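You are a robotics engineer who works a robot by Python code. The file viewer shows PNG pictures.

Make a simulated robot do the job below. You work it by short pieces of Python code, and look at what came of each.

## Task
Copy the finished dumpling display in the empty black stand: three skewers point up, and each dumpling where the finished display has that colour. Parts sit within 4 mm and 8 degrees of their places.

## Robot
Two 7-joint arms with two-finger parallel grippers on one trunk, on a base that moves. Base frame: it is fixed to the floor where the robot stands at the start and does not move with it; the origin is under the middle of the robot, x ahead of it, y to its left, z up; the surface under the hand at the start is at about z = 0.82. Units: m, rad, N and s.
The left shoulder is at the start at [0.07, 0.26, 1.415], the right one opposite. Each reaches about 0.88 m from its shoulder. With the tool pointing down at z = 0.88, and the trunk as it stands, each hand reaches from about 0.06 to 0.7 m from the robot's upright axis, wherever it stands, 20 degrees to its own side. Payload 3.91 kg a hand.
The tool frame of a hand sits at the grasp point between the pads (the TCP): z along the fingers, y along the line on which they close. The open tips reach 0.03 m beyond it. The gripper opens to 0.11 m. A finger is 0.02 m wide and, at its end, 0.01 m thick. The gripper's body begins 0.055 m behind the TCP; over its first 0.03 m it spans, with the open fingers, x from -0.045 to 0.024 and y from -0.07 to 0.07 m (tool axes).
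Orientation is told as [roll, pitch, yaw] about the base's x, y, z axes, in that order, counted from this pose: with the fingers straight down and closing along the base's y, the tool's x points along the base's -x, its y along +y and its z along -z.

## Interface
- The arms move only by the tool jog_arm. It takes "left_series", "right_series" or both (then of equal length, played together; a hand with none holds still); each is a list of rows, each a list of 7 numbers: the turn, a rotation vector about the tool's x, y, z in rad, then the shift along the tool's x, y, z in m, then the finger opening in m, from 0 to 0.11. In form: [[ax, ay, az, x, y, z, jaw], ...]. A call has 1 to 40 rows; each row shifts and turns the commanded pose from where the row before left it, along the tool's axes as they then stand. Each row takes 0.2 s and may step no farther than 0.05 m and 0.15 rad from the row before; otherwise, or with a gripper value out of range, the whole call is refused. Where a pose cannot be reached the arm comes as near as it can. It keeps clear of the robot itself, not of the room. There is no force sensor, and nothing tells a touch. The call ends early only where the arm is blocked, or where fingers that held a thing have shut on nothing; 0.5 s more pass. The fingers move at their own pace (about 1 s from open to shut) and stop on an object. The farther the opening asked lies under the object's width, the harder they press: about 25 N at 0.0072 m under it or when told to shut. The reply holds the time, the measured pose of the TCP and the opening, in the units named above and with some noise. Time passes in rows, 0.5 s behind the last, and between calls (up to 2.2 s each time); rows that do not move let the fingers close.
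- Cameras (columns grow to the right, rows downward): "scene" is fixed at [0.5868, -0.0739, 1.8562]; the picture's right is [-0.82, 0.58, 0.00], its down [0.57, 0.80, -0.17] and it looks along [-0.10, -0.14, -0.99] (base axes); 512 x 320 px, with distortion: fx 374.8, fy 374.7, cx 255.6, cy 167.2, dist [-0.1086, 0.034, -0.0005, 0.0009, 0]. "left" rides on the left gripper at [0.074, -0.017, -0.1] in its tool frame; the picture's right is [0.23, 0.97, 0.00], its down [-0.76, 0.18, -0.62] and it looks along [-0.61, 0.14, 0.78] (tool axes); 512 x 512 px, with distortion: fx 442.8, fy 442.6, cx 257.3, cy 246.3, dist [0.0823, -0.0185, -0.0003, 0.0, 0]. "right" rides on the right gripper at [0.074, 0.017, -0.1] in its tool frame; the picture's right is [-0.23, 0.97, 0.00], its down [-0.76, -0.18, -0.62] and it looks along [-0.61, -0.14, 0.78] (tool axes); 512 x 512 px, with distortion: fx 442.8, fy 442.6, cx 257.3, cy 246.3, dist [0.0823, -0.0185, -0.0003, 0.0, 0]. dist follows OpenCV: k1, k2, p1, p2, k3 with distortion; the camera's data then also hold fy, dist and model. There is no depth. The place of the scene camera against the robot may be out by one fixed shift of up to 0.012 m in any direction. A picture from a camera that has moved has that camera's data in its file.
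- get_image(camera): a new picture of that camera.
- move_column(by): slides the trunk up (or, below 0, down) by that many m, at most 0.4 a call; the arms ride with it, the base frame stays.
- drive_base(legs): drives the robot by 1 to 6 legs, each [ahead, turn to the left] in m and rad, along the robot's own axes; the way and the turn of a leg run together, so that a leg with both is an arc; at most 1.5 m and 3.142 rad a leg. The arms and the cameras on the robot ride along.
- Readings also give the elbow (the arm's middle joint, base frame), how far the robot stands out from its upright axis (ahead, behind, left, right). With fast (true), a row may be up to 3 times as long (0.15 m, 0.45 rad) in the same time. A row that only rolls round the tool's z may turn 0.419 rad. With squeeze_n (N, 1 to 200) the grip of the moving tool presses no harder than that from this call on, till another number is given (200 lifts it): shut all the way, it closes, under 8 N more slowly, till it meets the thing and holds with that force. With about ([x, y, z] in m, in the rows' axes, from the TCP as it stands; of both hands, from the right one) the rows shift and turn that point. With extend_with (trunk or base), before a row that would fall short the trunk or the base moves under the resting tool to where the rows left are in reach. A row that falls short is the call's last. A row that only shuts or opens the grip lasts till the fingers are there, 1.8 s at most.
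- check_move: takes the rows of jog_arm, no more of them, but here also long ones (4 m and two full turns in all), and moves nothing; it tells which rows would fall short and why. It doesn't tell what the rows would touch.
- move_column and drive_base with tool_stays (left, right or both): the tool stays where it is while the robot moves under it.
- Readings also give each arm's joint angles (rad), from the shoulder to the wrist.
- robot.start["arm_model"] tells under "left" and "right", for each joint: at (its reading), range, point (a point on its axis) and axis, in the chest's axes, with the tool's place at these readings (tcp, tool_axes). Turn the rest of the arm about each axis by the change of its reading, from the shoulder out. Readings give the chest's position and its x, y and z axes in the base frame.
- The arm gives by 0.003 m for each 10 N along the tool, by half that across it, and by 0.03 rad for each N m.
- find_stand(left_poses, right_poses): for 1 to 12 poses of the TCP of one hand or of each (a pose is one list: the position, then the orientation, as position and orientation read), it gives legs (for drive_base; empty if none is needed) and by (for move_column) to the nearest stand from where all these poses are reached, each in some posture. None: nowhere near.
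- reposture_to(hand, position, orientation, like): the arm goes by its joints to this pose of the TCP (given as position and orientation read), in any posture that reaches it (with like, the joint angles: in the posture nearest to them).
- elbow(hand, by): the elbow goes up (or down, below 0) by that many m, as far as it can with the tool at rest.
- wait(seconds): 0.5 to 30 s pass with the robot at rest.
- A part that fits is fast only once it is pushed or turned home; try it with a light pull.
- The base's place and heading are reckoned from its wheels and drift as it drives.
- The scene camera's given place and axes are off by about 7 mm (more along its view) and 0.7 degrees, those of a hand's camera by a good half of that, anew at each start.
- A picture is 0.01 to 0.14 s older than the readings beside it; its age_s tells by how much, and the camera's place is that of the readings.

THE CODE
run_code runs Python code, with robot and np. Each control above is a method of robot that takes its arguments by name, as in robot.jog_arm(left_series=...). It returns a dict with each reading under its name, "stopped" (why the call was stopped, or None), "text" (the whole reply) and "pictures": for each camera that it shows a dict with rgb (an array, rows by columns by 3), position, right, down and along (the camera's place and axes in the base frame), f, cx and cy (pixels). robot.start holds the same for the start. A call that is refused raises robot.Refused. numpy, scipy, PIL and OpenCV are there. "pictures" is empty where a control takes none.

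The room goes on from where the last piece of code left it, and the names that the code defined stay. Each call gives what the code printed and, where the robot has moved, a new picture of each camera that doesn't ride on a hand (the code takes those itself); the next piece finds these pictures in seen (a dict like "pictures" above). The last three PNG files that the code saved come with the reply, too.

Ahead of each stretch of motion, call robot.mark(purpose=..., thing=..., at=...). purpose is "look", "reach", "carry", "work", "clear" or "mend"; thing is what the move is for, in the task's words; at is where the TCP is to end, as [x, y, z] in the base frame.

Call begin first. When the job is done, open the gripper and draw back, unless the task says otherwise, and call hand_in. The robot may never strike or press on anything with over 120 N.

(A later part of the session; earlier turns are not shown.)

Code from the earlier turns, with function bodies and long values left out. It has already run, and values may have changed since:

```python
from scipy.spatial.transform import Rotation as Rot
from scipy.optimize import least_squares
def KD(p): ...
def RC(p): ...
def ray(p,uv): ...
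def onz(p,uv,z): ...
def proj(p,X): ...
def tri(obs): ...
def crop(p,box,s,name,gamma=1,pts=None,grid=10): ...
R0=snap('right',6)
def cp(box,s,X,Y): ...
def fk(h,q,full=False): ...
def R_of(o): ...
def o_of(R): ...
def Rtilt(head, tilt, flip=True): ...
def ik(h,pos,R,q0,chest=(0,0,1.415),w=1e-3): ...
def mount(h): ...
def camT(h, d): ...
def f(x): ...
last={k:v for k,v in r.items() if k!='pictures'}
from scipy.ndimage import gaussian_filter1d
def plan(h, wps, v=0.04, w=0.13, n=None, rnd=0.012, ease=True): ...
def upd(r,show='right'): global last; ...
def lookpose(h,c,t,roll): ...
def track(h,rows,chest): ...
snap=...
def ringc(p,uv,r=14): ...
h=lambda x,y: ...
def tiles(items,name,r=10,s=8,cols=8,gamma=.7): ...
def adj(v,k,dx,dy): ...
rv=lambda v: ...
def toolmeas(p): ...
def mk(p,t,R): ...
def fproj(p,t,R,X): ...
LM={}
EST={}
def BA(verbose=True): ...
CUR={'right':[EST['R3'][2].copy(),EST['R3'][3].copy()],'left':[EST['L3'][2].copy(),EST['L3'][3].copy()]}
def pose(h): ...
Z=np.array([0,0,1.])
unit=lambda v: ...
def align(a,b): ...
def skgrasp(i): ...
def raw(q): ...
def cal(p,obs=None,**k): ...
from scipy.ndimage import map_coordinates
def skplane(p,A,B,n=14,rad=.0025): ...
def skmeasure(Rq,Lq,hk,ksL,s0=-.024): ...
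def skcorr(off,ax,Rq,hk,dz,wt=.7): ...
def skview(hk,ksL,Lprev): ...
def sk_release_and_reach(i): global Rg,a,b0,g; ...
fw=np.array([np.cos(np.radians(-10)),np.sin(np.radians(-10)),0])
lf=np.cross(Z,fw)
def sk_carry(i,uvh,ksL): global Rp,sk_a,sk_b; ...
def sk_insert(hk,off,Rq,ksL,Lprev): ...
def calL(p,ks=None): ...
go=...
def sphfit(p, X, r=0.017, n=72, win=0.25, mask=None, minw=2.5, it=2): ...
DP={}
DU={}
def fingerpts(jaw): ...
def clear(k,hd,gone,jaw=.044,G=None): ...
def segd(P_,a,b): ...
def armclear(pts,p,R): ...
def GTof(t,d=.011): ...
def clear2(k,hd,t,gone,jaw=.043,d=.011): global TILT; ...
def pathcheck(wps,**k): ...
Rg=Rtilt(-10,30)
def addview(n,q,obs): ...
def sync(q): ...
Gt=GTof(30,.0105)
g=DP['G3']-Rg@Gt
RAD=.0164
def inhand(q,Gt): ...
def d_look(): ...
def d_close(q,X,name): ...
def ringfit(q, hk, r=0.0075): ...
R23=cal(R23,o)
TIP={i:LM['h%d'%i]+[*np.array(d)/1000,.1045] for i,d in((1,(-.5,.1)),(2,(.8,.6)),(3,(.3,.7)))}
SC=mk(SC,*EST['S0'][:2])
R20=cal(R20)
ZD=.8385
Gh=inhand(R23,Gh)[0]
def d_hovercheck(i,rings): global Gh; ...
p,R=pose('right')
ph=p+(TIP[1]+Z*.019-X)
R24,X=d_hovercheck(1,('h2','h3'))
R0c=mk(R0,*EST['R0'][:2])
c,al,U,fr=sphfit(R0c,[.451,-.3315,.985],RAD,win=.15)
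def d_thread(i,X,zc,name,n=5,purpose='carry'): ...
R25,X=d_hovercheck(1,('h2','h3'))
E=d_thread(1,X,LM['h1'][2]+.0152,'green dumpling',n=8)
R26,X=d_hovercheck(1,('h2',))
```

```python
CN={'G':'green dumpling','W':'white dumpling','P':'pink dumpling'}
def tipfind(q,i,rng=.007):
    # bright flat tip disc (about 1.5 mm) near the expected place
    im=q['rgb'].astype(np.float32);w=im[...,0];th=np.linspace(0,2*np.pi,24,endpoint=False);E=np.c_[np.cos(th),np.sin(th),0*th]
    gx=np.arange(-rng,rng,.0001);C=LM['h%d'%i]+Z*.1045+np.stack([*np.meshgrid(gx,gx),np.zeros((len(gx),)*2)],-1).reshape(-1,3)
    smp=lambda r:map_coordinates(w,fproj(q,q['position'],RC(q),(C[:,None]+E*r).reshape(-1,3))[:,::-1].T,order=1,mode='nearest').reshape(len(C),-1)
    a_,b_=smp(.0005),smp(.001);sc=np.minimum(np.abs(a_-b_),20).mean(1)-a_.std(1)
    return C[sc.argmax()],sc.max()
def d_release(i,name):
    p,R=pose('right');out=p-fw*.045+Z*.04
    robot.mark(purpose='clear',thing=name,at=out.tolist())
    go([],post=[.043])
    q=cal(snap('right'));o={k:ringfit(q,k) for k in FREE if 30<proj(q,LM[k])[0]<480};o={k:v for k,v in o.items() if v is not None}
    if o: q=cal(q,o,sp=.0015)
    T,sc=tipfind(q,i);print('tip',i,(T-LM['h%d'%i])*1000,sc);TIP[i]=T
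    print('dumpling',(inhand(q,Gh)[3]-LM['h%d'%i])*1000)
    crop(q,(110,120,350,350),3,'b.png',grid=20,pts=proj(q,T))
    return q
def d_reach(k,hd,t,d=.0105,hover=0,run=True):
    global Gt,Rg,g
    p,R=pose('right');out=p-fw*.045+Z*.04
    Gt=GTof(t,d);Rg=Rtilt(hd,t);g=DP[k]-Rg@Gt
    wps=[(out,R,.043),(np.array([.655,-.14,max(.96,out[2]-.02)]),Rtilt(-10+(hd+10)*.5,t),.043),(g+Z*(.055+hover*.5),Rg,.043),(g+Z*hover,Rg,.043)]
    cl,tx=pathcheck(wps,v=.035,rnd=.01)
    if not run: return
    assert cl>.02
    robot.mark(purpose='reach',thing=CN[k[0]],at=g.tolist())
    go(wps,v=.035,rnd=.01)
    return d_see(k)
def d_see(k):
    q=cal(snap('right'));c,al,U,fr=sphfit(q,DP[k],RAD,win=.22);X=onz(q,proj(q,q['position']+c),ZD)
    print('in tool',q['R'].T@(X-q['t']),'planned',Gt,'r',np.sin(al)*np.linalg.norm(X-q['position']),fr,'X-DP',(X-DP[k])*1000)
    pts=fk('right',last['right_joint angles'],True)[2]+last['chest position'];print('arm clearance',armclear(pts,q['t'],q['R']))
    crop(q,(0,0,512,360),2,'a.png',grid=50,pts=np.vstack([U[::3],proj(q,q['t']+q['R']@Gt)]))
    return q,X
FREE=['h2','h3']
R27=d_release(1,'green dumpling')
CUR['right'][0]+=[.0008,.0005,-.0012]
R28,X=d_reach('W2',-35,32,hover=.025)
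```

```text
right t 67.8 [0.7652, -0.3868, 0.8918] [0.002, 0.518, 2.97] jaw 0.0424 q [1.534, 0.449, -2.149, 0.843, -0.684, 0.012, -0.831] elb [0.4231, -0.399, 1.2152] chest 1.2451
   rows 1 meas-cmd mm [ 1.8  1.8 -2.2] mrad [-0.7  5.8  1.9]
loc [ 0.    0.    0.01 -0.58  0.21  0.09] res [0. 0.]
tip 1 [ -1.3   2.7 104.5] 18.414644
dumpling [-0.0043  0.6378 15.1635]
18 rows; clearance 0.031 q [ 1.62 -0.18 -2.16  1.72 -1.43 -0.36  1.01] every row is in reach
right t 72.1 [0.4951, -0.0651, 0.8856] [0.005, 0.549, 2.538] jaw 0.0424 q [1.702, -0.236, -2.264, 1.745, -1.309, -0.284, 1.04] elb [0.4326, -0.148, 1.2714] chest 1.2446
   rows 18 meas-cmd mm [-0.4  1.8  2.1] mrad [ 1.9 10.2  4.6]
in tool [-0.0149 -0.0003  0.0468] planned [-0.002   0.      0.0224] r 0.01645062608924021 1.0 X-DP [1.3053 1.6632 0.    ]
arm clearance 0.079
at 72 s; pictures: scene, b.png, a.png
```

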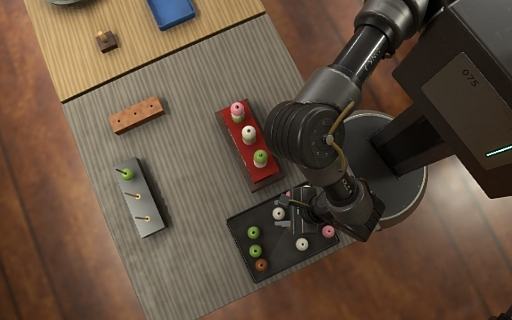

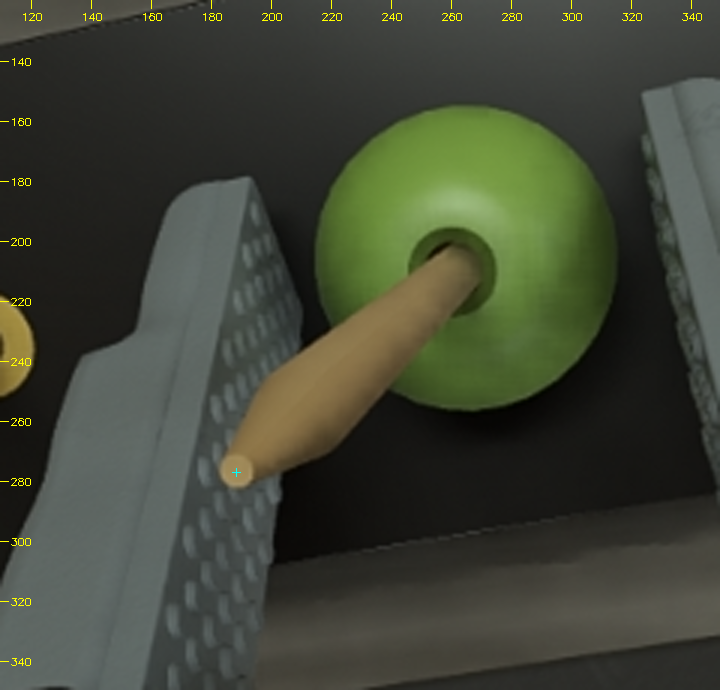

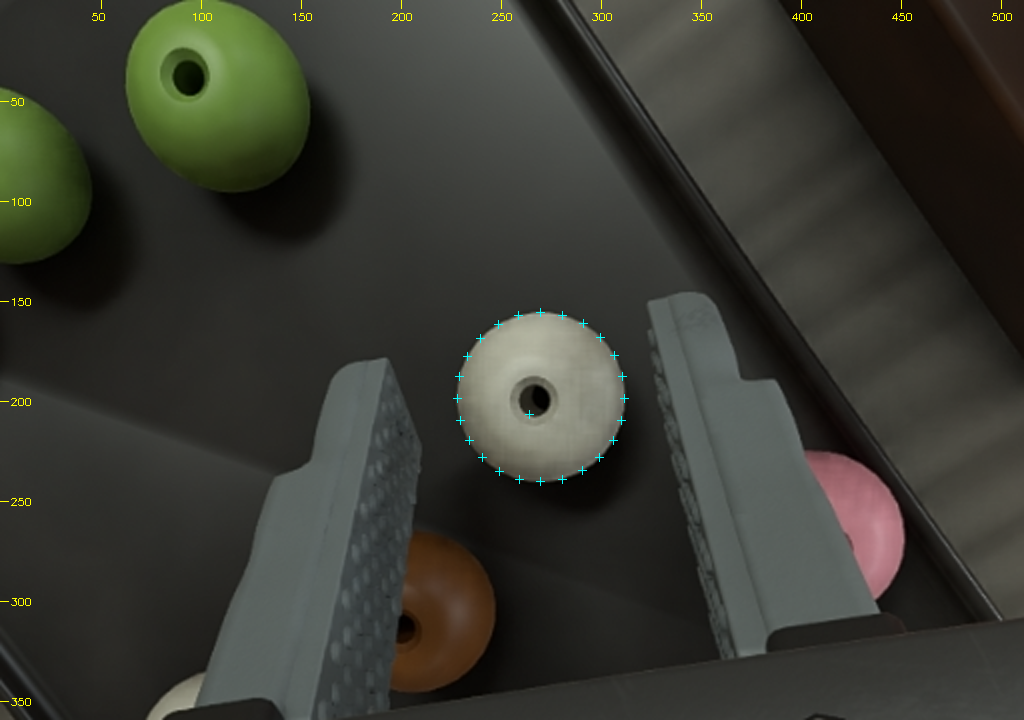

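```python
def d_grab(k,q,X,zfac=.5):
    p,R=pose('right');d=X-(q['t']+q['R']@Gt)
    d[2]=zfac*d[2]+(1-zfac)*(g[2]-p[2])
    robot.mark(purpose='reach',thing=CN[k[0]],at=(p+d).tolist())
    r=go([(p+d,R,.043)],n=4,post=[.043,0.],sq=8)
    assert .029<r['right_grip_width']<.034
    return d_look()
def d_carry(k,i,q,t,rings):
    global ax_h
    p,R=pose('right');ax_h=q['R'].T@Z
    Rp=Rtilt(-10,t);Rp=align(Rp@(R.T@Z),Z)@Rp
    ph=TIP[i]+Z*.021-Rp@Gh
    up=p+Z*.05
    wps=[(up,R,0),(np.array([max(p[0]+.04,.60),min(p[1]-.02,-.06),.97]),Rot.from_matrix([R,Rp]).mean([.7,.3]).as_matrix(),0),(ph-fw*.075+lf*.05+Z*.008,Rp,0),(ph-fw*.015+Z*.008,Rp,0),(ph,Rp,0)]
    cl,tx=pathcheck(wps,v=.035,rnd=.008);assert cl>.02
    robot.mark(purpose='carry',thing=CN[k[0]],at=ph.tolist())
    go(wps,v=.035,rnd=.008)
    return d_hovercheck(i,rings)
CUR['right'][1]=rv([0,.005,.002])@CUR['right'][1]
R29,Gh=d_grab('W2',R28,X)
R30,X=d_carry('W2',3,R29,32,('h2',))
```

```text
right t 74.6 [0.4964, -0.0679, 0.8601] [0.003, 0.549, 2.536] jaw 0.0308 q [1.642, -0.237, -2.299, 1.695, -1.285, -0.326, 1.016] elb [0.4344, -0.151, 1.2491] chest 1.2446
   rows 6 meas-cmd mm [-0.7 -0.2  2.9] mrad [3.3 4.3 1.7]
in hand [-0.0037  0.0002  0.0225] planned [-0.002   0.      0.0224] 0.83 [ 0.5031 -0.073   0.8392]
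15 rows; clearance 0.051 q [ 1.82  0.18 -2.46  0.97 -0.69  0.16 -0.4 ] every row is in reach
right t 78.1 [0.7882, -0.2606, 1.0085] [0.001, 0.553, 2.967] jaw 0.0308 q [1.745, 0.243, -2.169, 0.909, -0.874, 0.026, -0.609] elb [0.4413, -0.3267, 1.2915] chest 1.2436
   rows 15 meas-cmd mm [-0.7 -1.6  2.6] mrad [ 2.2  1.  -0.6]
['h2']
loc [-0.02  0.    0.   -0.01 -0.55  0.09] res [ 0. -0.]
in hand [-0.0039  0.0002  0.0228] tip - centre mm [ -0.149    1.2811 -23.0372]
at 78 s; pictures: scene, c.png, a.png, b.png
```

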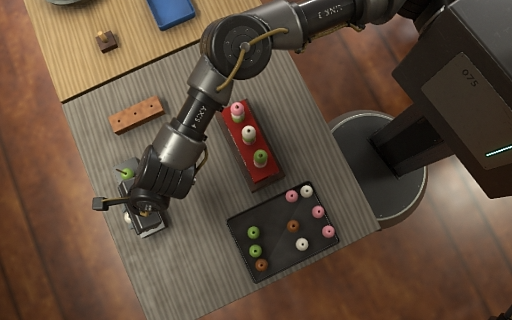

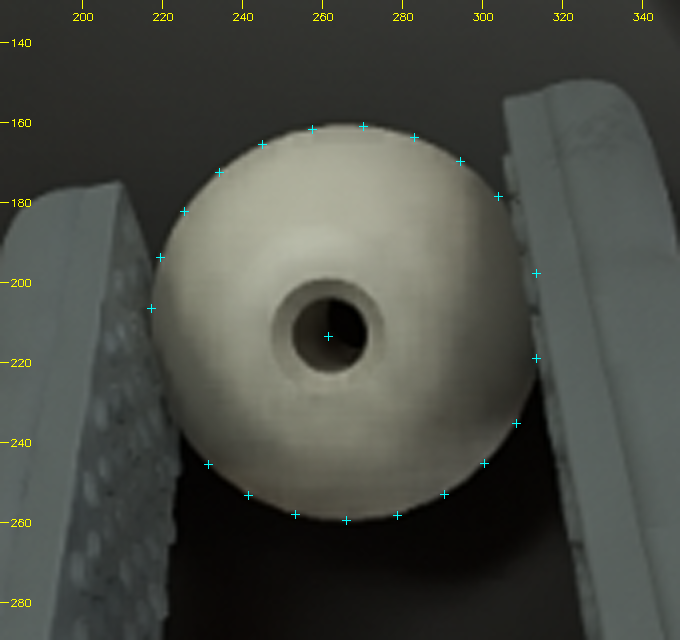

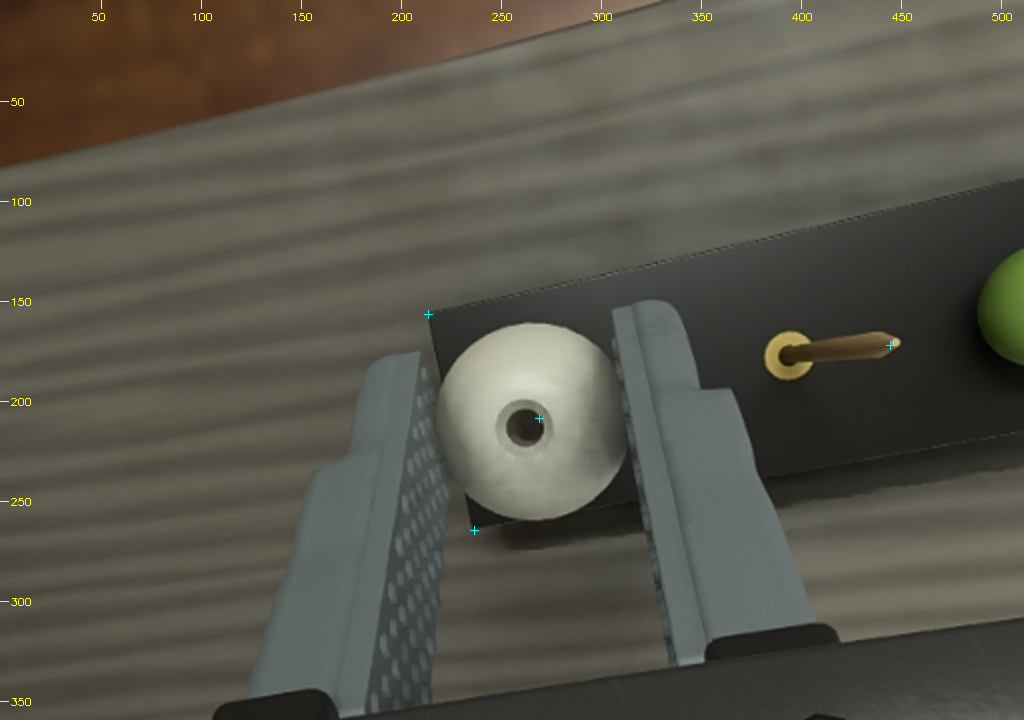

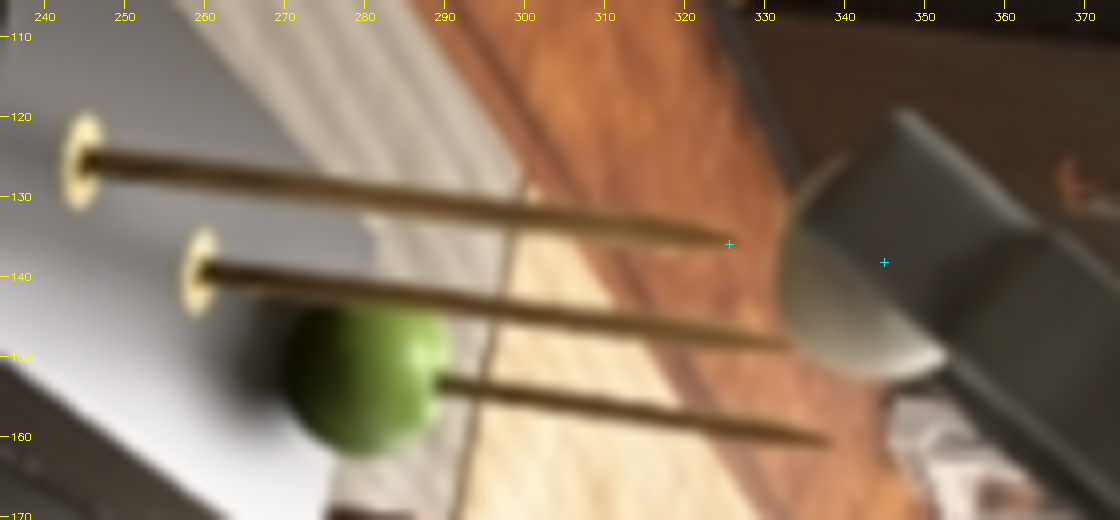

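```python
def d_place(k,i,X,level,rings):
    hb=LM['h%d'%i];zc=hb[2]+.0152+.0302*level;name=CN[k[0]]
    d_thread(i,X,TIP[i][2]-(.02 if level<2 else .012),name,n=5)
    q,X=d_hovercheck(i,rings)
    G2=q['R'].T@(X-q['t']);assert np.linalg.norm(G2-Gh)<.003
    p,R=pose('right');E=np.r_[hb[:2],zc];pe=p+E-X
    robot.mark(purpose='carry',thing=name,at=pe.tolist())
    go([(pe,R,0)],n=[7,5,4][level])
    q,X=d_hovercheck(i,rings);print('place error mm',(X-E)*1000)
    return q,X
TIP[3]+=[.0004,-.0003,0]
R31,X=d_place('W2',3,X,0,('h2',))
```

```text
right t 79.5 [0.7883, -0.2565, 0.9658] [-0.001, 0.554, 2.967] jaw 0.0308 q [1.644, 0.237, -2.11, 0.855, -0.85, -0.042, -0.661] elb [0.4455, -0.324, 1.2581] chest 1.2472
   rows 5 meas-cmd mm [-0.7  1.6  3. ] mrad [ 3.7 -0.2  0.5]
['h2']
loc [-0.03  0.01 -0.   -0.32 -1.27  0.29] res [ 0. -0.]
in hand [-0.0039  0.0002  0.0227] tip - centre mm [ 0.7296 -2.1045 19.1016]
right t 81.2 [0.7886, -0.2606, 0.8958] [-0.002, 0.554, 2.967] jaw 0.0308 q [1.508, 0.201, -2.129, 0.735, -0.745, -0.051, -0.698] elb [0.4423, -0.3088, 1.209] chest 1.2472
   rows 7 meas-cmd mm [-0.4  0.   3.2] mrad [ 4.6 -0.4  1. ]
['h2']
loc [ 0.    0.   -0.   -0.12  0.39 -0.1 ] res [-0.  0.]
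in hand [-0.0038  0.0002  0.0225] tip - centre mm [ 1.0589  0.1927 89.553 ]
place error mm [-0.3589  0.2073 -0.253 ]
at 81 s; pictures: scene, a.png, b.png
```

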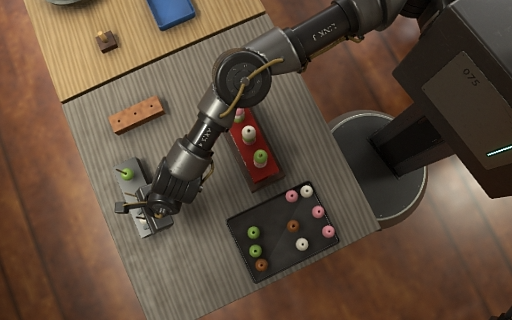

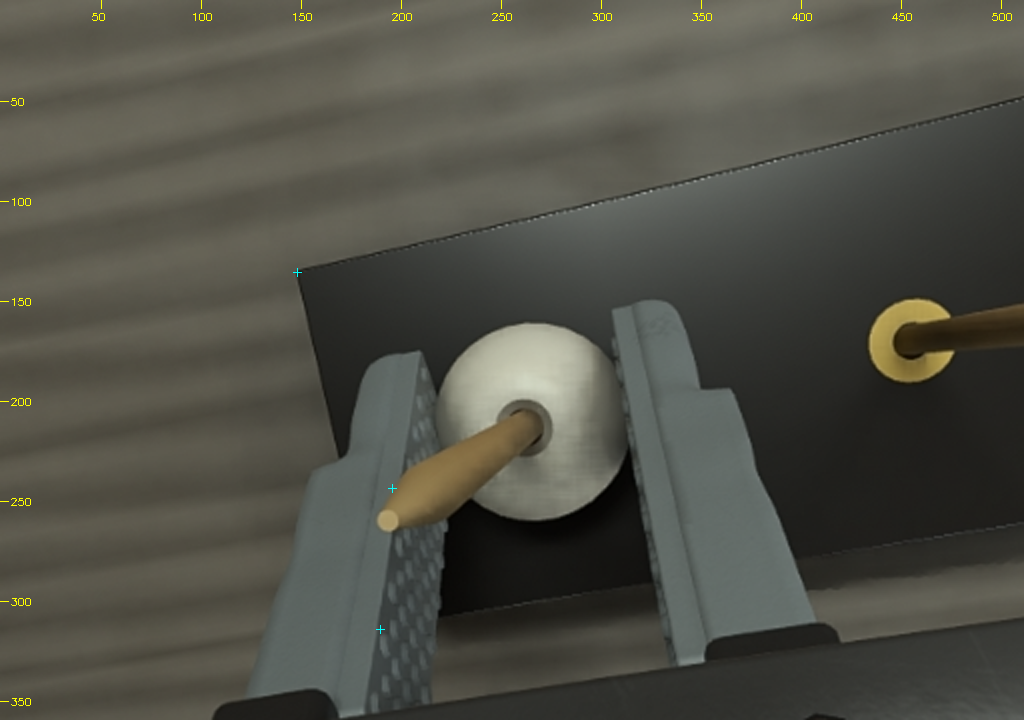

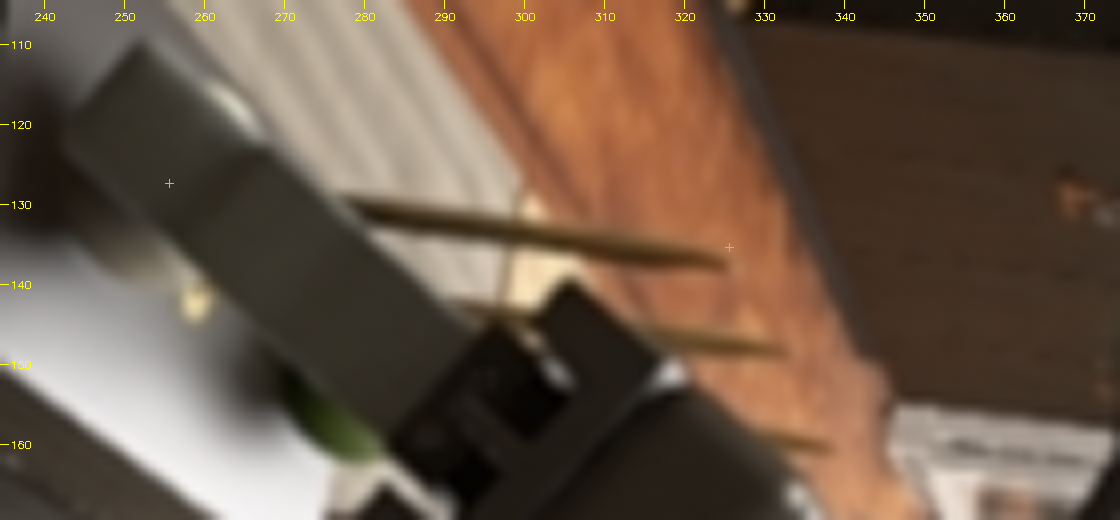

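```python
FREE=['h2']
R32=d_release(3,'white dumpling')
CUR['right'][0]+=[-.0004,0,.0022];CUR['right'][1]=rv([.002,0,0])@CUR['right'][1]
R33,X=d_reach('P2',-8,28,hover=.025)
```

```text
right t 81.8 [0.7881, -0.2605, 0.8937] [-0.001, 0.554, 2.967] jaw 0.0428 q [1.504, 0.201, -2.131, 0.731, -0.744, -0.052, -0.7] elb [0.4453, -0.3092, 1.2058] chest 1.2471
   rows 1 meas-cmd mm [-0.9  0.1  1.1] mrad [ 3.7 -0.2  0.5]
loc [ 0.    0.   -0.   -0.06  0.18 -0.05] res [-0.  0.]
tip 3 [ -2.    1.8 104.5] 18.680143
dumpling [-0.4977  0.4777 15.2882]
18 rows; clearance 0.023 q [ 1.6  -0.27 -2.12  2.02 -1.44 -0.52  0.94] every row is in reach
right t 85.9 [0.4043, -0.0116, 0.8841] [0.004, 0.491, 3.003] jaw 0.0428 q [1.695, -0.342, -2.215, 2.037, -1.307, -0.483, 0.981] elb [0.4188, -0.1093, 1.2689] chest 1.2458
   rows 18 meas-cmd mm [-1.3  1.5  0.1] mrad [-3.8 -1.8 -0.8]
in tool [-0.0102 -0.0007  0.0463] planned [-0.0018  0.      0.0222] r 0.01645637863621748 1.0 X-DP [1.784  1.6302 0.    ]
arm clearance 0.137
at 86 s; pictures: scene, b.png, a.png
```

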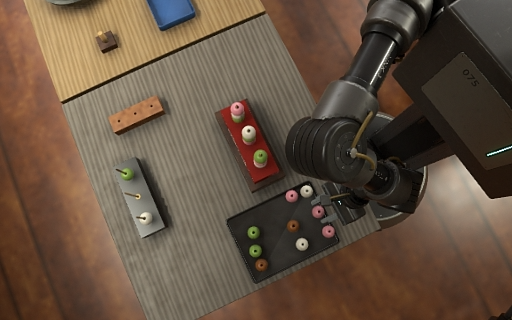

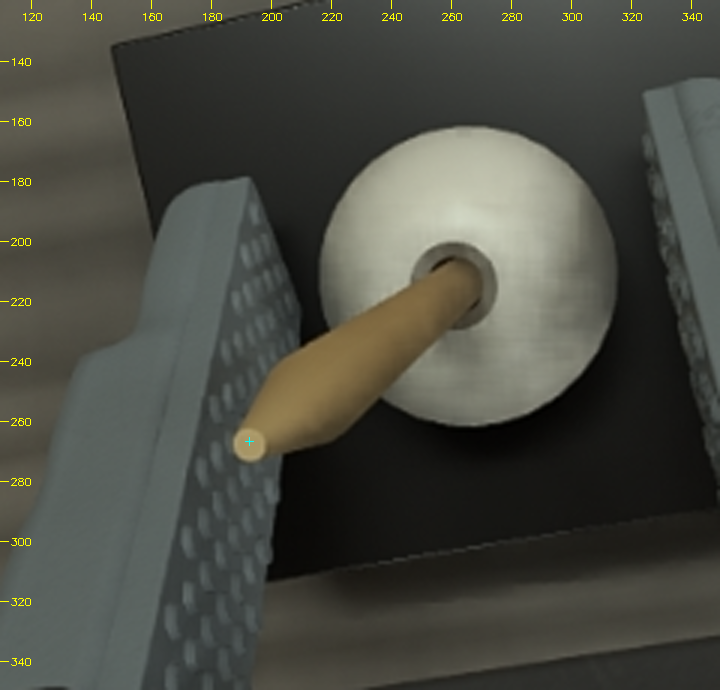

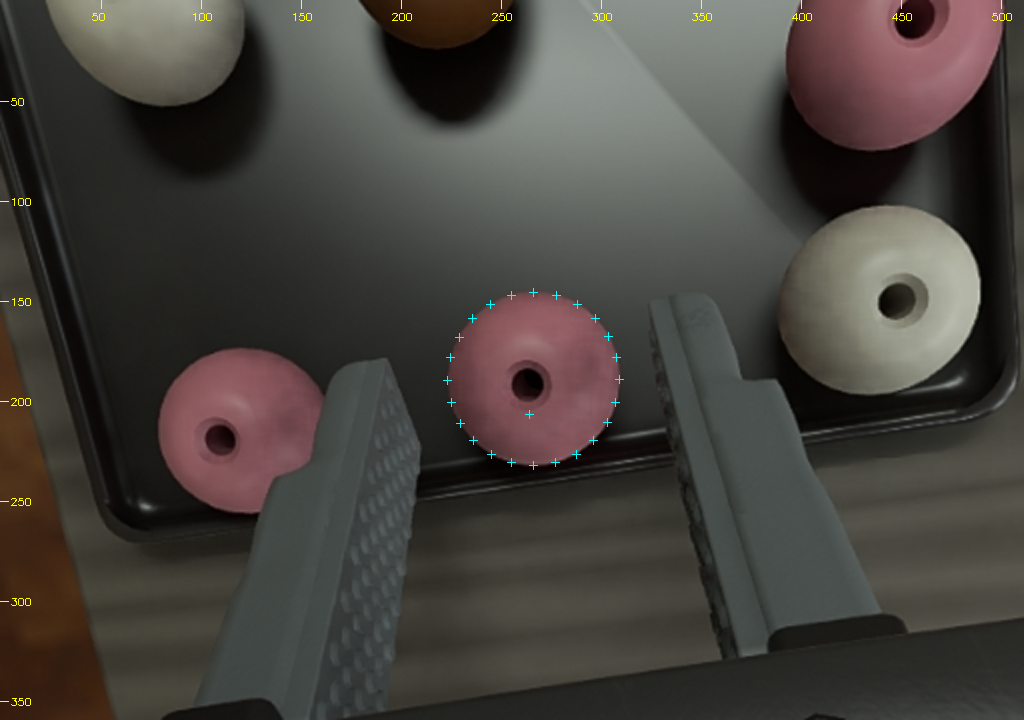

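```python
def standloc(q,show=True):
    im=np.sqrt(q['rgb'].astype(np.float32).mean(2));cs=[LM[k] for k in('sc1','sc2','sc3','sc4')];cen=np.mean(cs,0);A=[];ss=np.arange(-.004,.004,.00005)
    for a_,b_ in zip(cs,cs[1:]+cs[:1]):
        n=unit(np.cross(b_-a_,Z));n*=np.sign(n@(a_-cen))
        for X in np.linspace(a_,b_,int(np.linalg.norm(b_-a_)/(.002 if np.linalg.norm(b_-a_)<.1 else .004)))[1:-1]:
            u=fproj(q,q['position'],RC(q),X+ss[:,None]*n);m=u[len(u)//2]
            if u.min()<2 or u[:,0].max()>509 or m[1]>375-m[0]*.15: continue
            if m[1]>195-m[0]*.18 and 160-(m[1]-180)*.4<m[0]<365+(m[1]-140)*.45: continue
            gr=gaussian_filter1d(map_coordinates(im,u[:,::-1].T,order=1),6,order=1);j=gr.argmax()
            if gr[j]>.025 and 5<j<len(ss)-5: A.append((u[j],n,n@X,X[2]))
    U=np.array([a_[0] for a_ in A]);N=np.array([a_[1] for a_ in A]);C=np.array([a_[2] for a_ in A]);D=ray(q,U)
    def f(d):
        o=q['position']+d;X=o+D*((cen[2]-o[2])/D[:,2])[:,None];return np.r_[((X*N).sum(1)-C)/.0005,d/[.0015,.0015,.0005]]
    s=least_squares(f,np.zeros(3),loss='soft_l1',f_scale=.5,x_scale=1e-3);s=least_squares(f,s.x,loss='cauchy',f_scale=.7,x_scale=1e-3);ok=np.abs(s.fun[:-3])<1
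    if show: print('standloc',(s.x*1000).round(2),'inliers long/end',(ok&(np.abs(N[:,0])>.5)).sum(),(ok&(np.abs(N[:,0])<.5)).sum(),'of',len(A))
    q=dict(q);q['position']=q['position']+s.x;q['t']=q['t']+s.x;return q
for q in(R24,R25,R26,R30,R31): print('   vs rings',(standloc(cal(q))['t']-q['t'])*1000)
def d_hovercheck(i,rings=None):
    q=standloc(cal(snap('right')));L=calL(snap('left',8))
    G2,U,fr,X=inhand(q,Gh);print('in hand',G2,'tip - centre mm',(TIP[i]-X)*1000)
    crop(q,(0,0,512,360),2,'a.png',grid=50,pts=proj(q,list(TIP.values())+[LM[k] for k in('sc1','sc2','sc3','sc4')]))
    u=proj(L,TIP[i]).astype(int)
    crop(L,(u[0]-90,u[1]-30,u[0]+50,u[1]+35),8,'b.png',pts=proj(L,list(TIP.values())+[X]))
    return q,X
R34,Gh=d_grab('P2',R33,X)
TIP[2]=LM['h2']+[.0008,.0002,.1045]
R35,X=d_carry('P2',2,R34,28,None)
```

```text
standloc [ 0.94 -0.28 -0.59] inliers long/end 53 34 of 92
   vs rings [-0.2219  0.08   -0.4592]
standloc [0.58 0.73 0.07] inliers long/end 52 7 of 62
   vs rings [-0.2649  0.2759 -0.5761]
standloc [ 0.28 -1.28 -9.94] inliers long/end 39 15 of 56
   vs rings [  0.8787  -1.4992 -10.0309]
standloc [-0.63  0.09  1.87] inliers long/end 42 0 of 46
   vs rings [-0.6163  0.6395  1.7827]
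standloc [-0.81  0.04  0.46] inliers long/end 37 8 of 45
   vs rings [-0.6969 -0.3548  0.5579]
right t 88.3 [0.4095, -0.0119, 0.8591] [0.003, 0.49, 3.004] jaw 0.0319 q [1.632, -0.335, -2.258, 1.963, -1.276, -0.525, 0.915] elb [0.4202, -0.1108, 1.2482] chest 1.2458
   rows 6 meas-cmd mm [-0.2  1.2  0.2] mrad [-2.8 -0.9  0.6]
in hand [-0.0032  0.0002  0.0195] planned [-0.0018  0.      0.0222] 0.79 [ 0.4159 -0.0127  0.84  ]
19 rows; clearance 0.061 q [ 1.8   0.3  -2.4   0.92 -0.74  0.22 -0.57] every row is in reach
right t 92.6 [0.7804, -0.3244, 1.002] [-0.005, 0.488, 2.969] jaw 0.0319 q [1.737, 0.333, -2.173, 0.864, -0.88, 0.12, -0.73] elb [0.4342, -0.3614, 1.289] chest 1.2455
   rows 19 meas-cmd mm [-0.2 -0.4 -1.4] mrad [ 4.5 -0.1  4.3]
standloc [ 0.66 -0.31 -0.05] inliers long/end 46 53 of 113
in hand [-0.0031  0.0003  0.0194] tip - centre mm [ -0.797    0.0099 -19.7244]
at 93 s; pictures: scene, c.png, a.png, b.png
```

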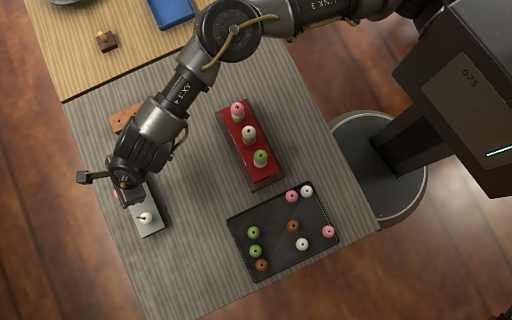

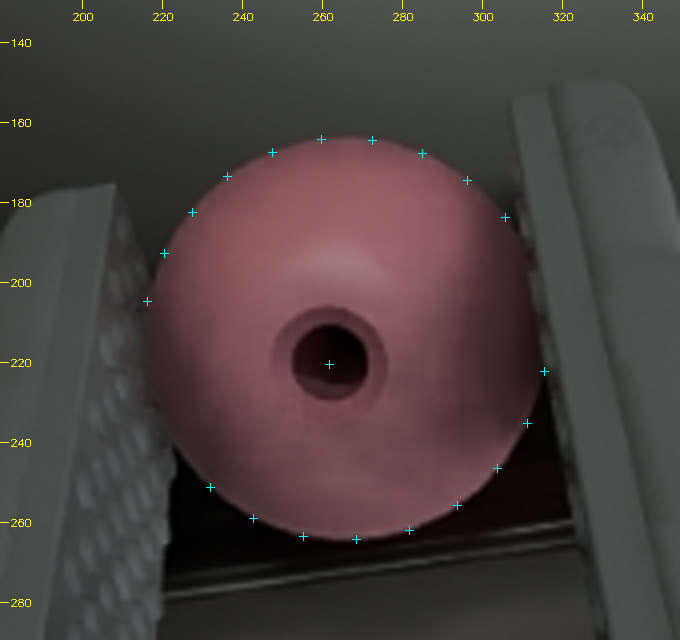

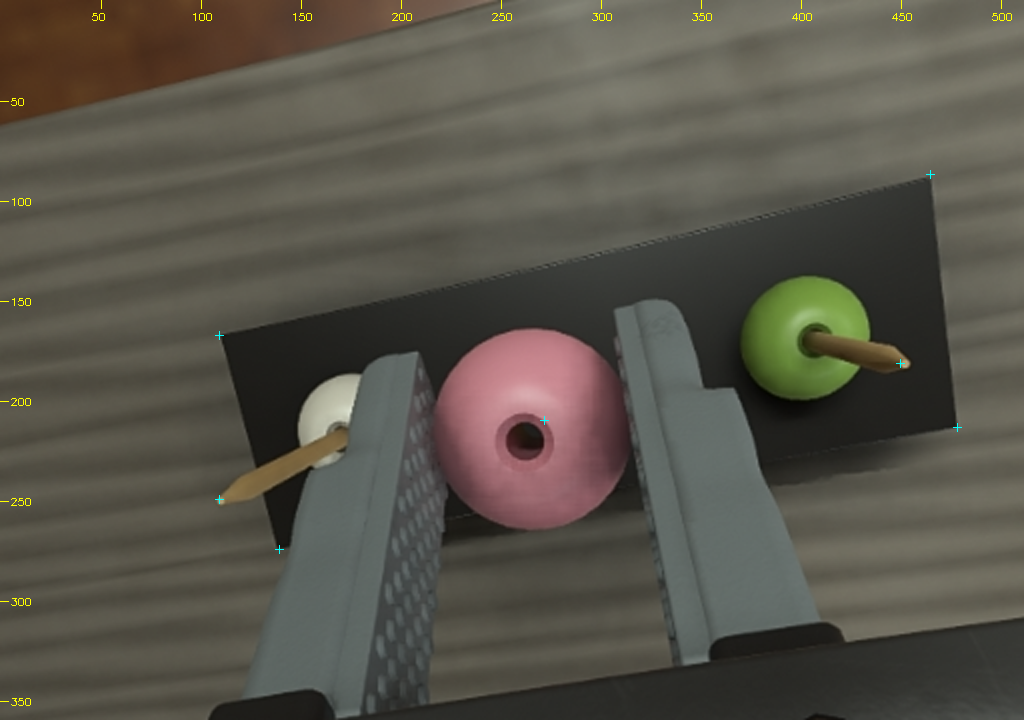

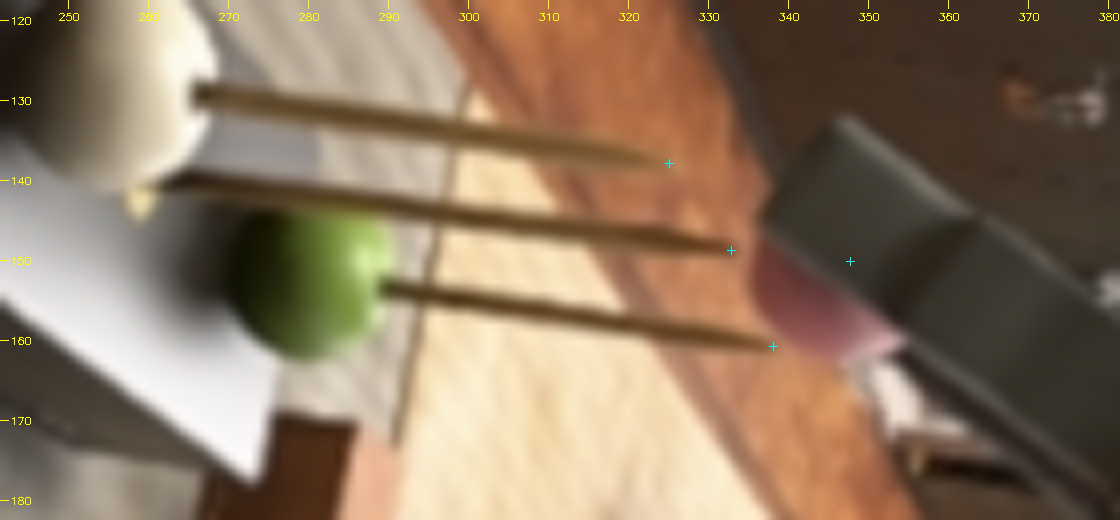

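```python
def standloc(q,show=True):
    im=np.sqrt(q['rgb'].astype(np.float32).mean(2));cs=[LM[k] for k in('sc1','sc2','sc3','sc4')];cen=np.mean(cs,0);A=[];ss=np.arange(-.004,.004,.00005)
    for a_,b_ in zip(cs,cs[1:]+cs[:1]):
        n=unit(np.cross(b_-a_,Z));n*=np.sign(n@(a_-cen))
        for X in np.linspace(a_,b_,int(np.linalg.norm(b_-a_)/(.002 if np.linalg.norm(b_-a_)<.1 else .004)))[1:-1]:
            u=fproj(q,q['position'],RC(q),X+ss[:,None]*n);m=u[len(u)//2]
            if u.min()<2 or u[:,0].max()>509 or m[1]>375-m[0]*.15: continue
            if m[1]>195-m[0]*.18 and 160-(m[1]-180)*.4<m[0]<365+(m[1]-140)*.45: continue
            gr=gaussian_filter1d(map_coordinates(im,u[:,::-1].T,order=1),6,order=1);j=gr.argmax()
            if gr[j]>.025 and 5<j<len(ss)-5: A.append((u[j],n,n@X,X[2]))
    U=np.array([a_[0] for a_ in A]);N=np.array([a_[1] for a_ in A]);C=np.array([a_[2] for a_ in A]);e=C-(onz(q,U,cen[2])*N).sum(1);d=np.zeros(3);cnt=[]
    for axv in(fw,lf):
        m=np.abs(N@axv)>.5;v=e[m]*np.sign(N[m]@axv)
        if m.sum()>=5:
            md=np.median(v);ok=np.abs(v-md)<.0007;cnt.append((int(ok.sum()),int(m.sum())))
            if ok.sum()>=4 and abs(md)<.003: d+=axv*v[ok].mean()*.9
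    if show: print('standloc',(d*1000).round(2),cnt)
    q=dict(q);q['position']=q['position']+d;q['t']=q['t']+d;return q
for q in(R24,R25,R26,R30,R31): print('   vs rings',(standloc(cal(q))['t']-q['t'])*1000)
def d_place(k,i,X,level,dz=0):
    hb=LM['h%d'%i];zc=hb[2]+.0152+.0302*level+dz;name=CN[k[0]]
    d_thread(i,X,TIP[i][2]-(.02 if level<2 else .012),name,n=5)
    q,X=d_hovercheck(i)
    G2=q['R'].T@(X-q['t']);assert np.linalg.norm(G2-Gh)<.003
    X=q['t']+q['R']@(G2+Gh)/2
    p,R=pose('right');E=np.r_[hb[:2],zc];pe=p+E-X
    robot.mark(purpose='carry',thing=name,at=pe.tolist())
    go([(pe,R,0)],n=[7,5,4][level])
    q,X=d_hovercheck(i);print('place error mm',(X-E)*1000)
    return q,X
R36,X=d_place('P2',2,X,0,dz=.0007)
```

```text
standloc [ 0.73 -0.55  0.  ] [(55, 58), (34, 34)]
   vs rings [-0.4249 -0.1841  0.1296]
standloc [0.5  0.66 0.  ] [(55, 55), (7, 7)]
   vs rings [-0.3449  0.208  -0.6466]
standloc [-0.98  0.45  0.  ] [(32, 41), (15, 15)]
   vs rings [-0.3822  0.229  -0.0901]
standloc [-0.47  0.08  0.  ] [(42, 46)]
   vs rings [-0.4606  0.636  -0.0922]
standloc [-0.67  0.17  0.  ] [(37, 37), (8, 8)]
   vs rings [-0.5533 -0.2233  0.1029]
right t 94.1 [0.7791, -0.324, 0.9635] [-0.004, 0.491, 2.967] jaw 0.0319 q [1.667, 0.333, -2.171, 0.85, -0.827, 0.084, -0.73] elb [0.4368, -0.3607, 1.2611] chest 1.2455
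   rows 5 meas-cmd mm [-0.5 -0.  -0.2] mrad [ 3.1 -2.9  1.8]
standloc [-0.75 -0.07  0.  ] [(51, 58), (44, 46)]
in hand [-0.0031  0.0003  0.0194] tip - centre mm [ 1.1525  0.1832 18.7142]
right t 96.1 [0.7812, -0.3232, 0.8925] [-0.002, 0.491, 2.969] jaw 0.0319 q [1.524, 0.284, -2.185, 0.703, -0.73, 0.091, -0.761] elb [0.4383, -0.344, 1.2111] chest 1.2456
   rows 7 meas-cmd mm [ 1.2  0.9 -1.3] mrad [ 1.3 -2.6  2.9]
standloc [-0.52 -0.54  0.  ] [(48, 55), (12, 12)]
in hand [-0.003   0.0003  0.0192] tip - centre mm [-0.1967  0.3432 89.7753]
place error mm [ 0.9967 -0.1432 -1.1753]
at 96 s; pictures: scene, a.png, b.png
```

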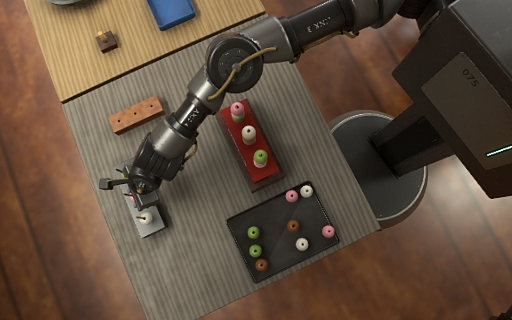

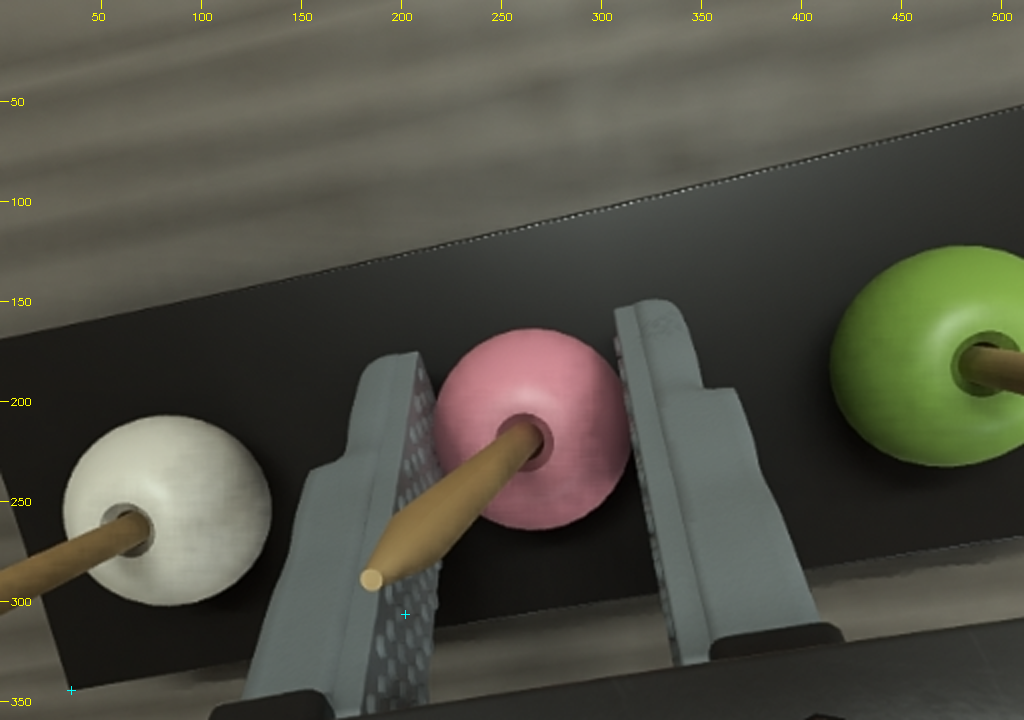

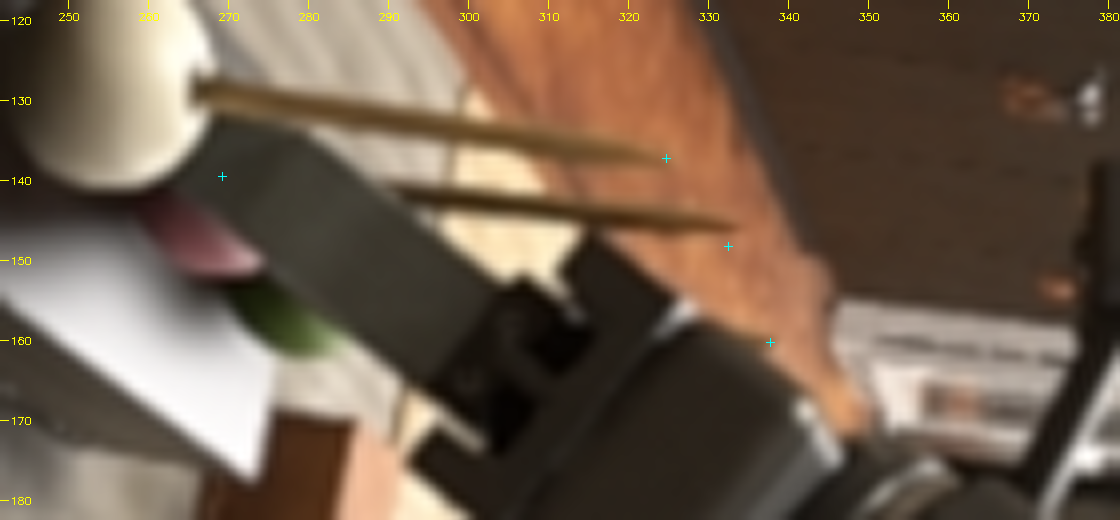

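```python
def d_release(i,name):
    p,R=pose('right');out=p-fw*.045+Z*.04
    robot.mark(purpose='clear',thing=name,at=out.tolist())
    go([],post=[.043])
    q=standloc(cal(snap('right')))
    T,sc=tipfind(q,i);print('tip',i,(T-LM['h%d'%i])*1000,sc);TIP[i]=T
    print('dumpling',(inhand(q,Gh)[3]-LM['h%d'%i])*1000)
    crop(q,(110,120,350,350),3,'b.png',grid=20,pts=proj(q,T))
    return q
def leftview(name='c.png'):
    L=calL(snap('left',8));crop(L,(230,105,360,180),8,name,pts=proj(L,list(TIP.values())));return L
R37=d_release(2,'pink dumpling')
for k in DP: DP[k][:2]+=[.001,.001]
R38,X=d_reach('W3',35,28,hover=.025);L38=leftview()
```

```text
right t 96.9 [0.7815, -0.3231, 0.8923] [-0.002, 0.491, 2.969] jaw 0.0425 q [1.524, 0.284, -2.185, 0.705, -0.73, 0.089, -0.761] elb [0.4383, -0.344, 1.2111] chest 1.2455
   rows 1 meas-cmd mm [ 1.5  1.  -1.5] mrad [ 1.3 -2.6  2.9]
standloc [-0.52 -0.6   0.  ] [(48, 55), (11, 12)]
tip 2 [  2.1   1.4 104.5] 17.282372
dumpling [ 0.5788  0.0026 14.5348]
18 rows; clearance 0.057 q [ 1.6   0.03 -2.08  1.82 -0.84 -0.53 -0.5 ] every row is in reach
right t 101.2 [0.4951, 0.0248, 0.884] [0.003, 0.488, -2.528] jaw 0.0425 q [1.595, 0.031, -2.077, 1.819, -0.846, -0.536, -0.501] elb [0.4487, -0.2452, 1.2393] chest 1.2468
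   rows 18 meas-cmd mm [ 0.4 -0.9  0. ] mrad [-2.6 -1.   1.3]
in tool [-0.0145  0.0006  0.0443] planned [-0.0018  0.      0.0222] r 0.01648385710043633 1.0 X-DP [ 0.4883 -1.1436  0.    ]
arm clearance 0.105
at 101 s; pictures: scene, b.png, a.png, c.png
```

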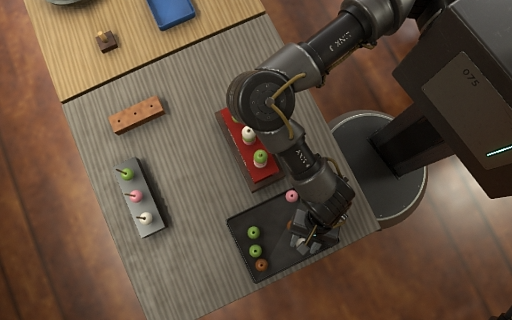

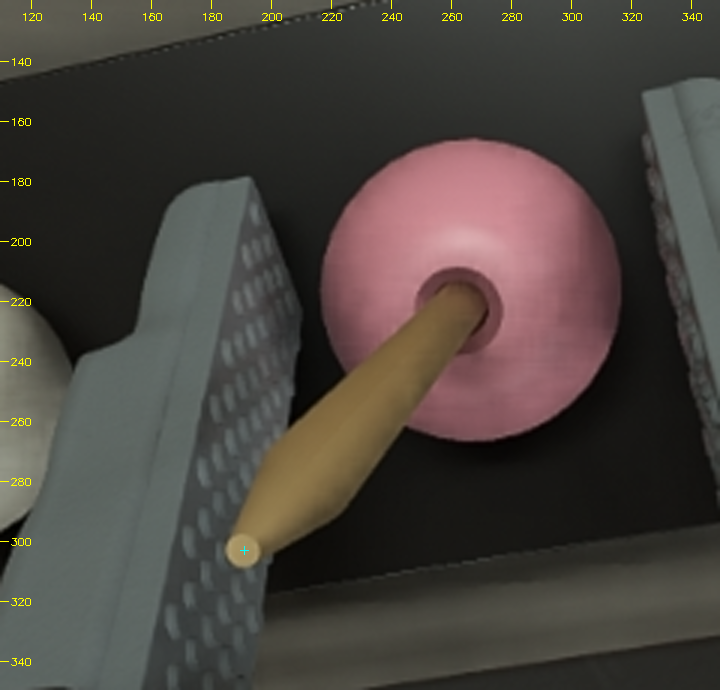

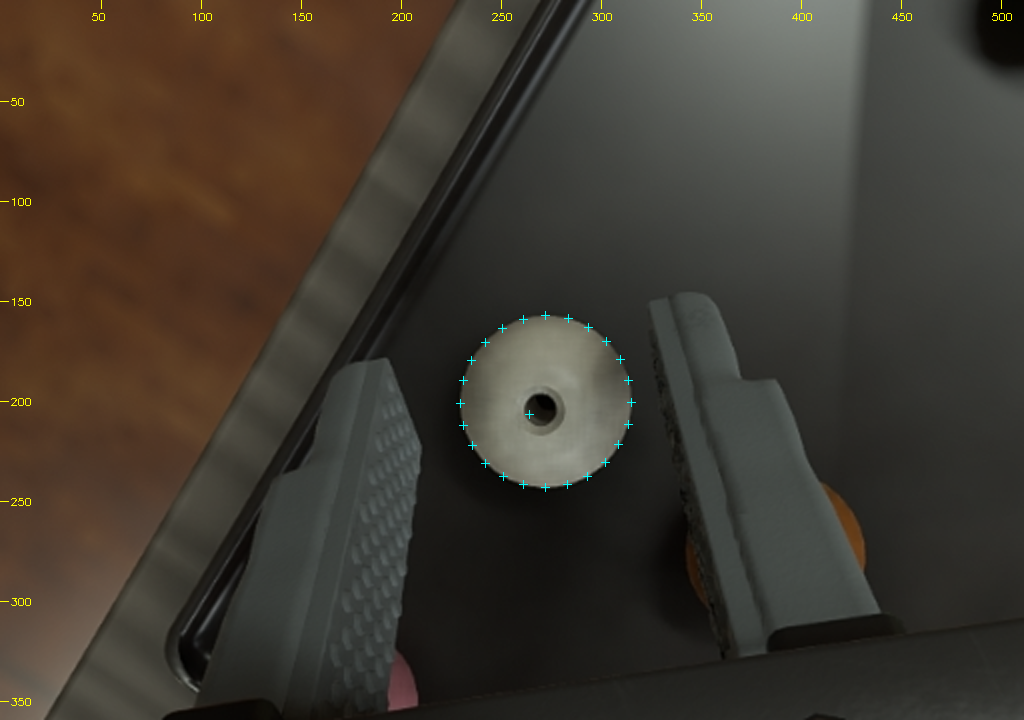

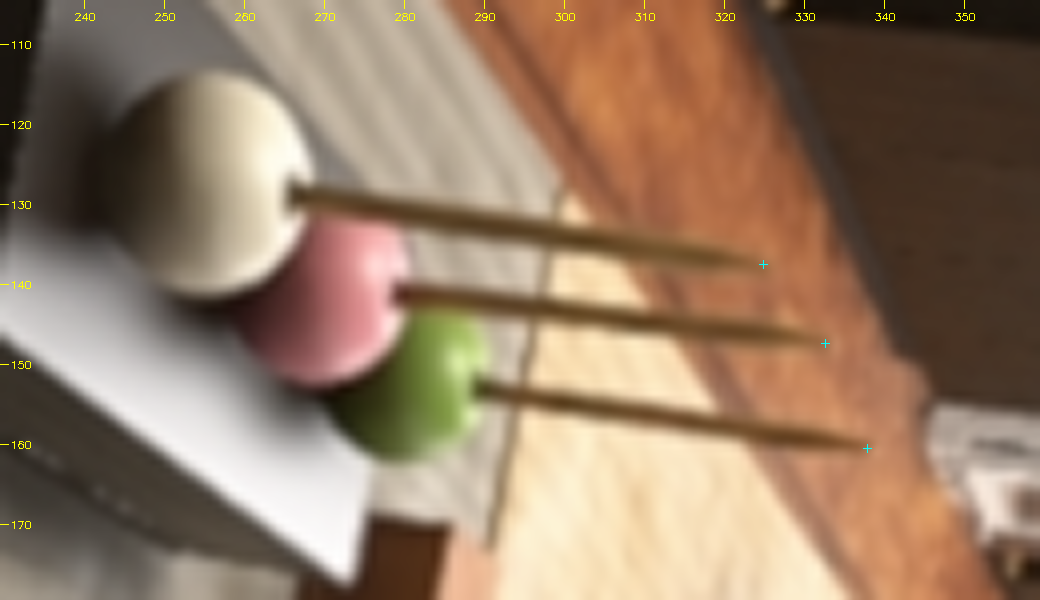

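```python
TIP[2]+=[.0005,0,0];TIP[1]+=[0,-.0004,0]
R39,Gh=d_grab('W3',R38,X)
R40,X=d_carry('W3',1,R39,28,None)
```

```text
right t 103.6 [0.4945, 0.0272, 0.8576] [0.004, 0.487, -2.525] jaw 0.0308 q [1.553, 0.019, -2.117, 1.777, -0.792, -0.557, -0.541] elb [0.4473, -0.2422, 1.222] chest 1.2453
   rows 6 meas-cmd mm [-0.   2.5 -1.2] mrad [-3.9 -0.7  3.9]
in hand [-0.0019  0.0001  0.0211] planned [-0.0018  0.      0.0222] 0.78 [0.5016 0.0312 0.8389]
19 rows; clearance 0.07 q [ 1.76  0.46 -2.2   0.94 -0.84  0.12 -0.78] every row is in reach
right t 107.9 [0.7643, -0.3832, 1.0042] [-0.001, 0.484, 2.968] jaw 0.0308 q [1.759, 0.469, -2.168, 0.948, -0.866, 0.106, -0.796] elb [0.4146, -0.4069, 1.2919] chest 1.2451
   rows 19 meas-cmd mm [-1.2  2.4  0.1] mrad [1.7 4.5 1.4]
standloc [ 0.65 -1.15  0.  ] [(54, 61), (37, 37)]
in hand [-0.002   0.0001  0.0214] tip - centre mm [  0.9259  -1.3879 -21.1023]
at 108 s; pictures: scene, c.png, a.png, b.png
```

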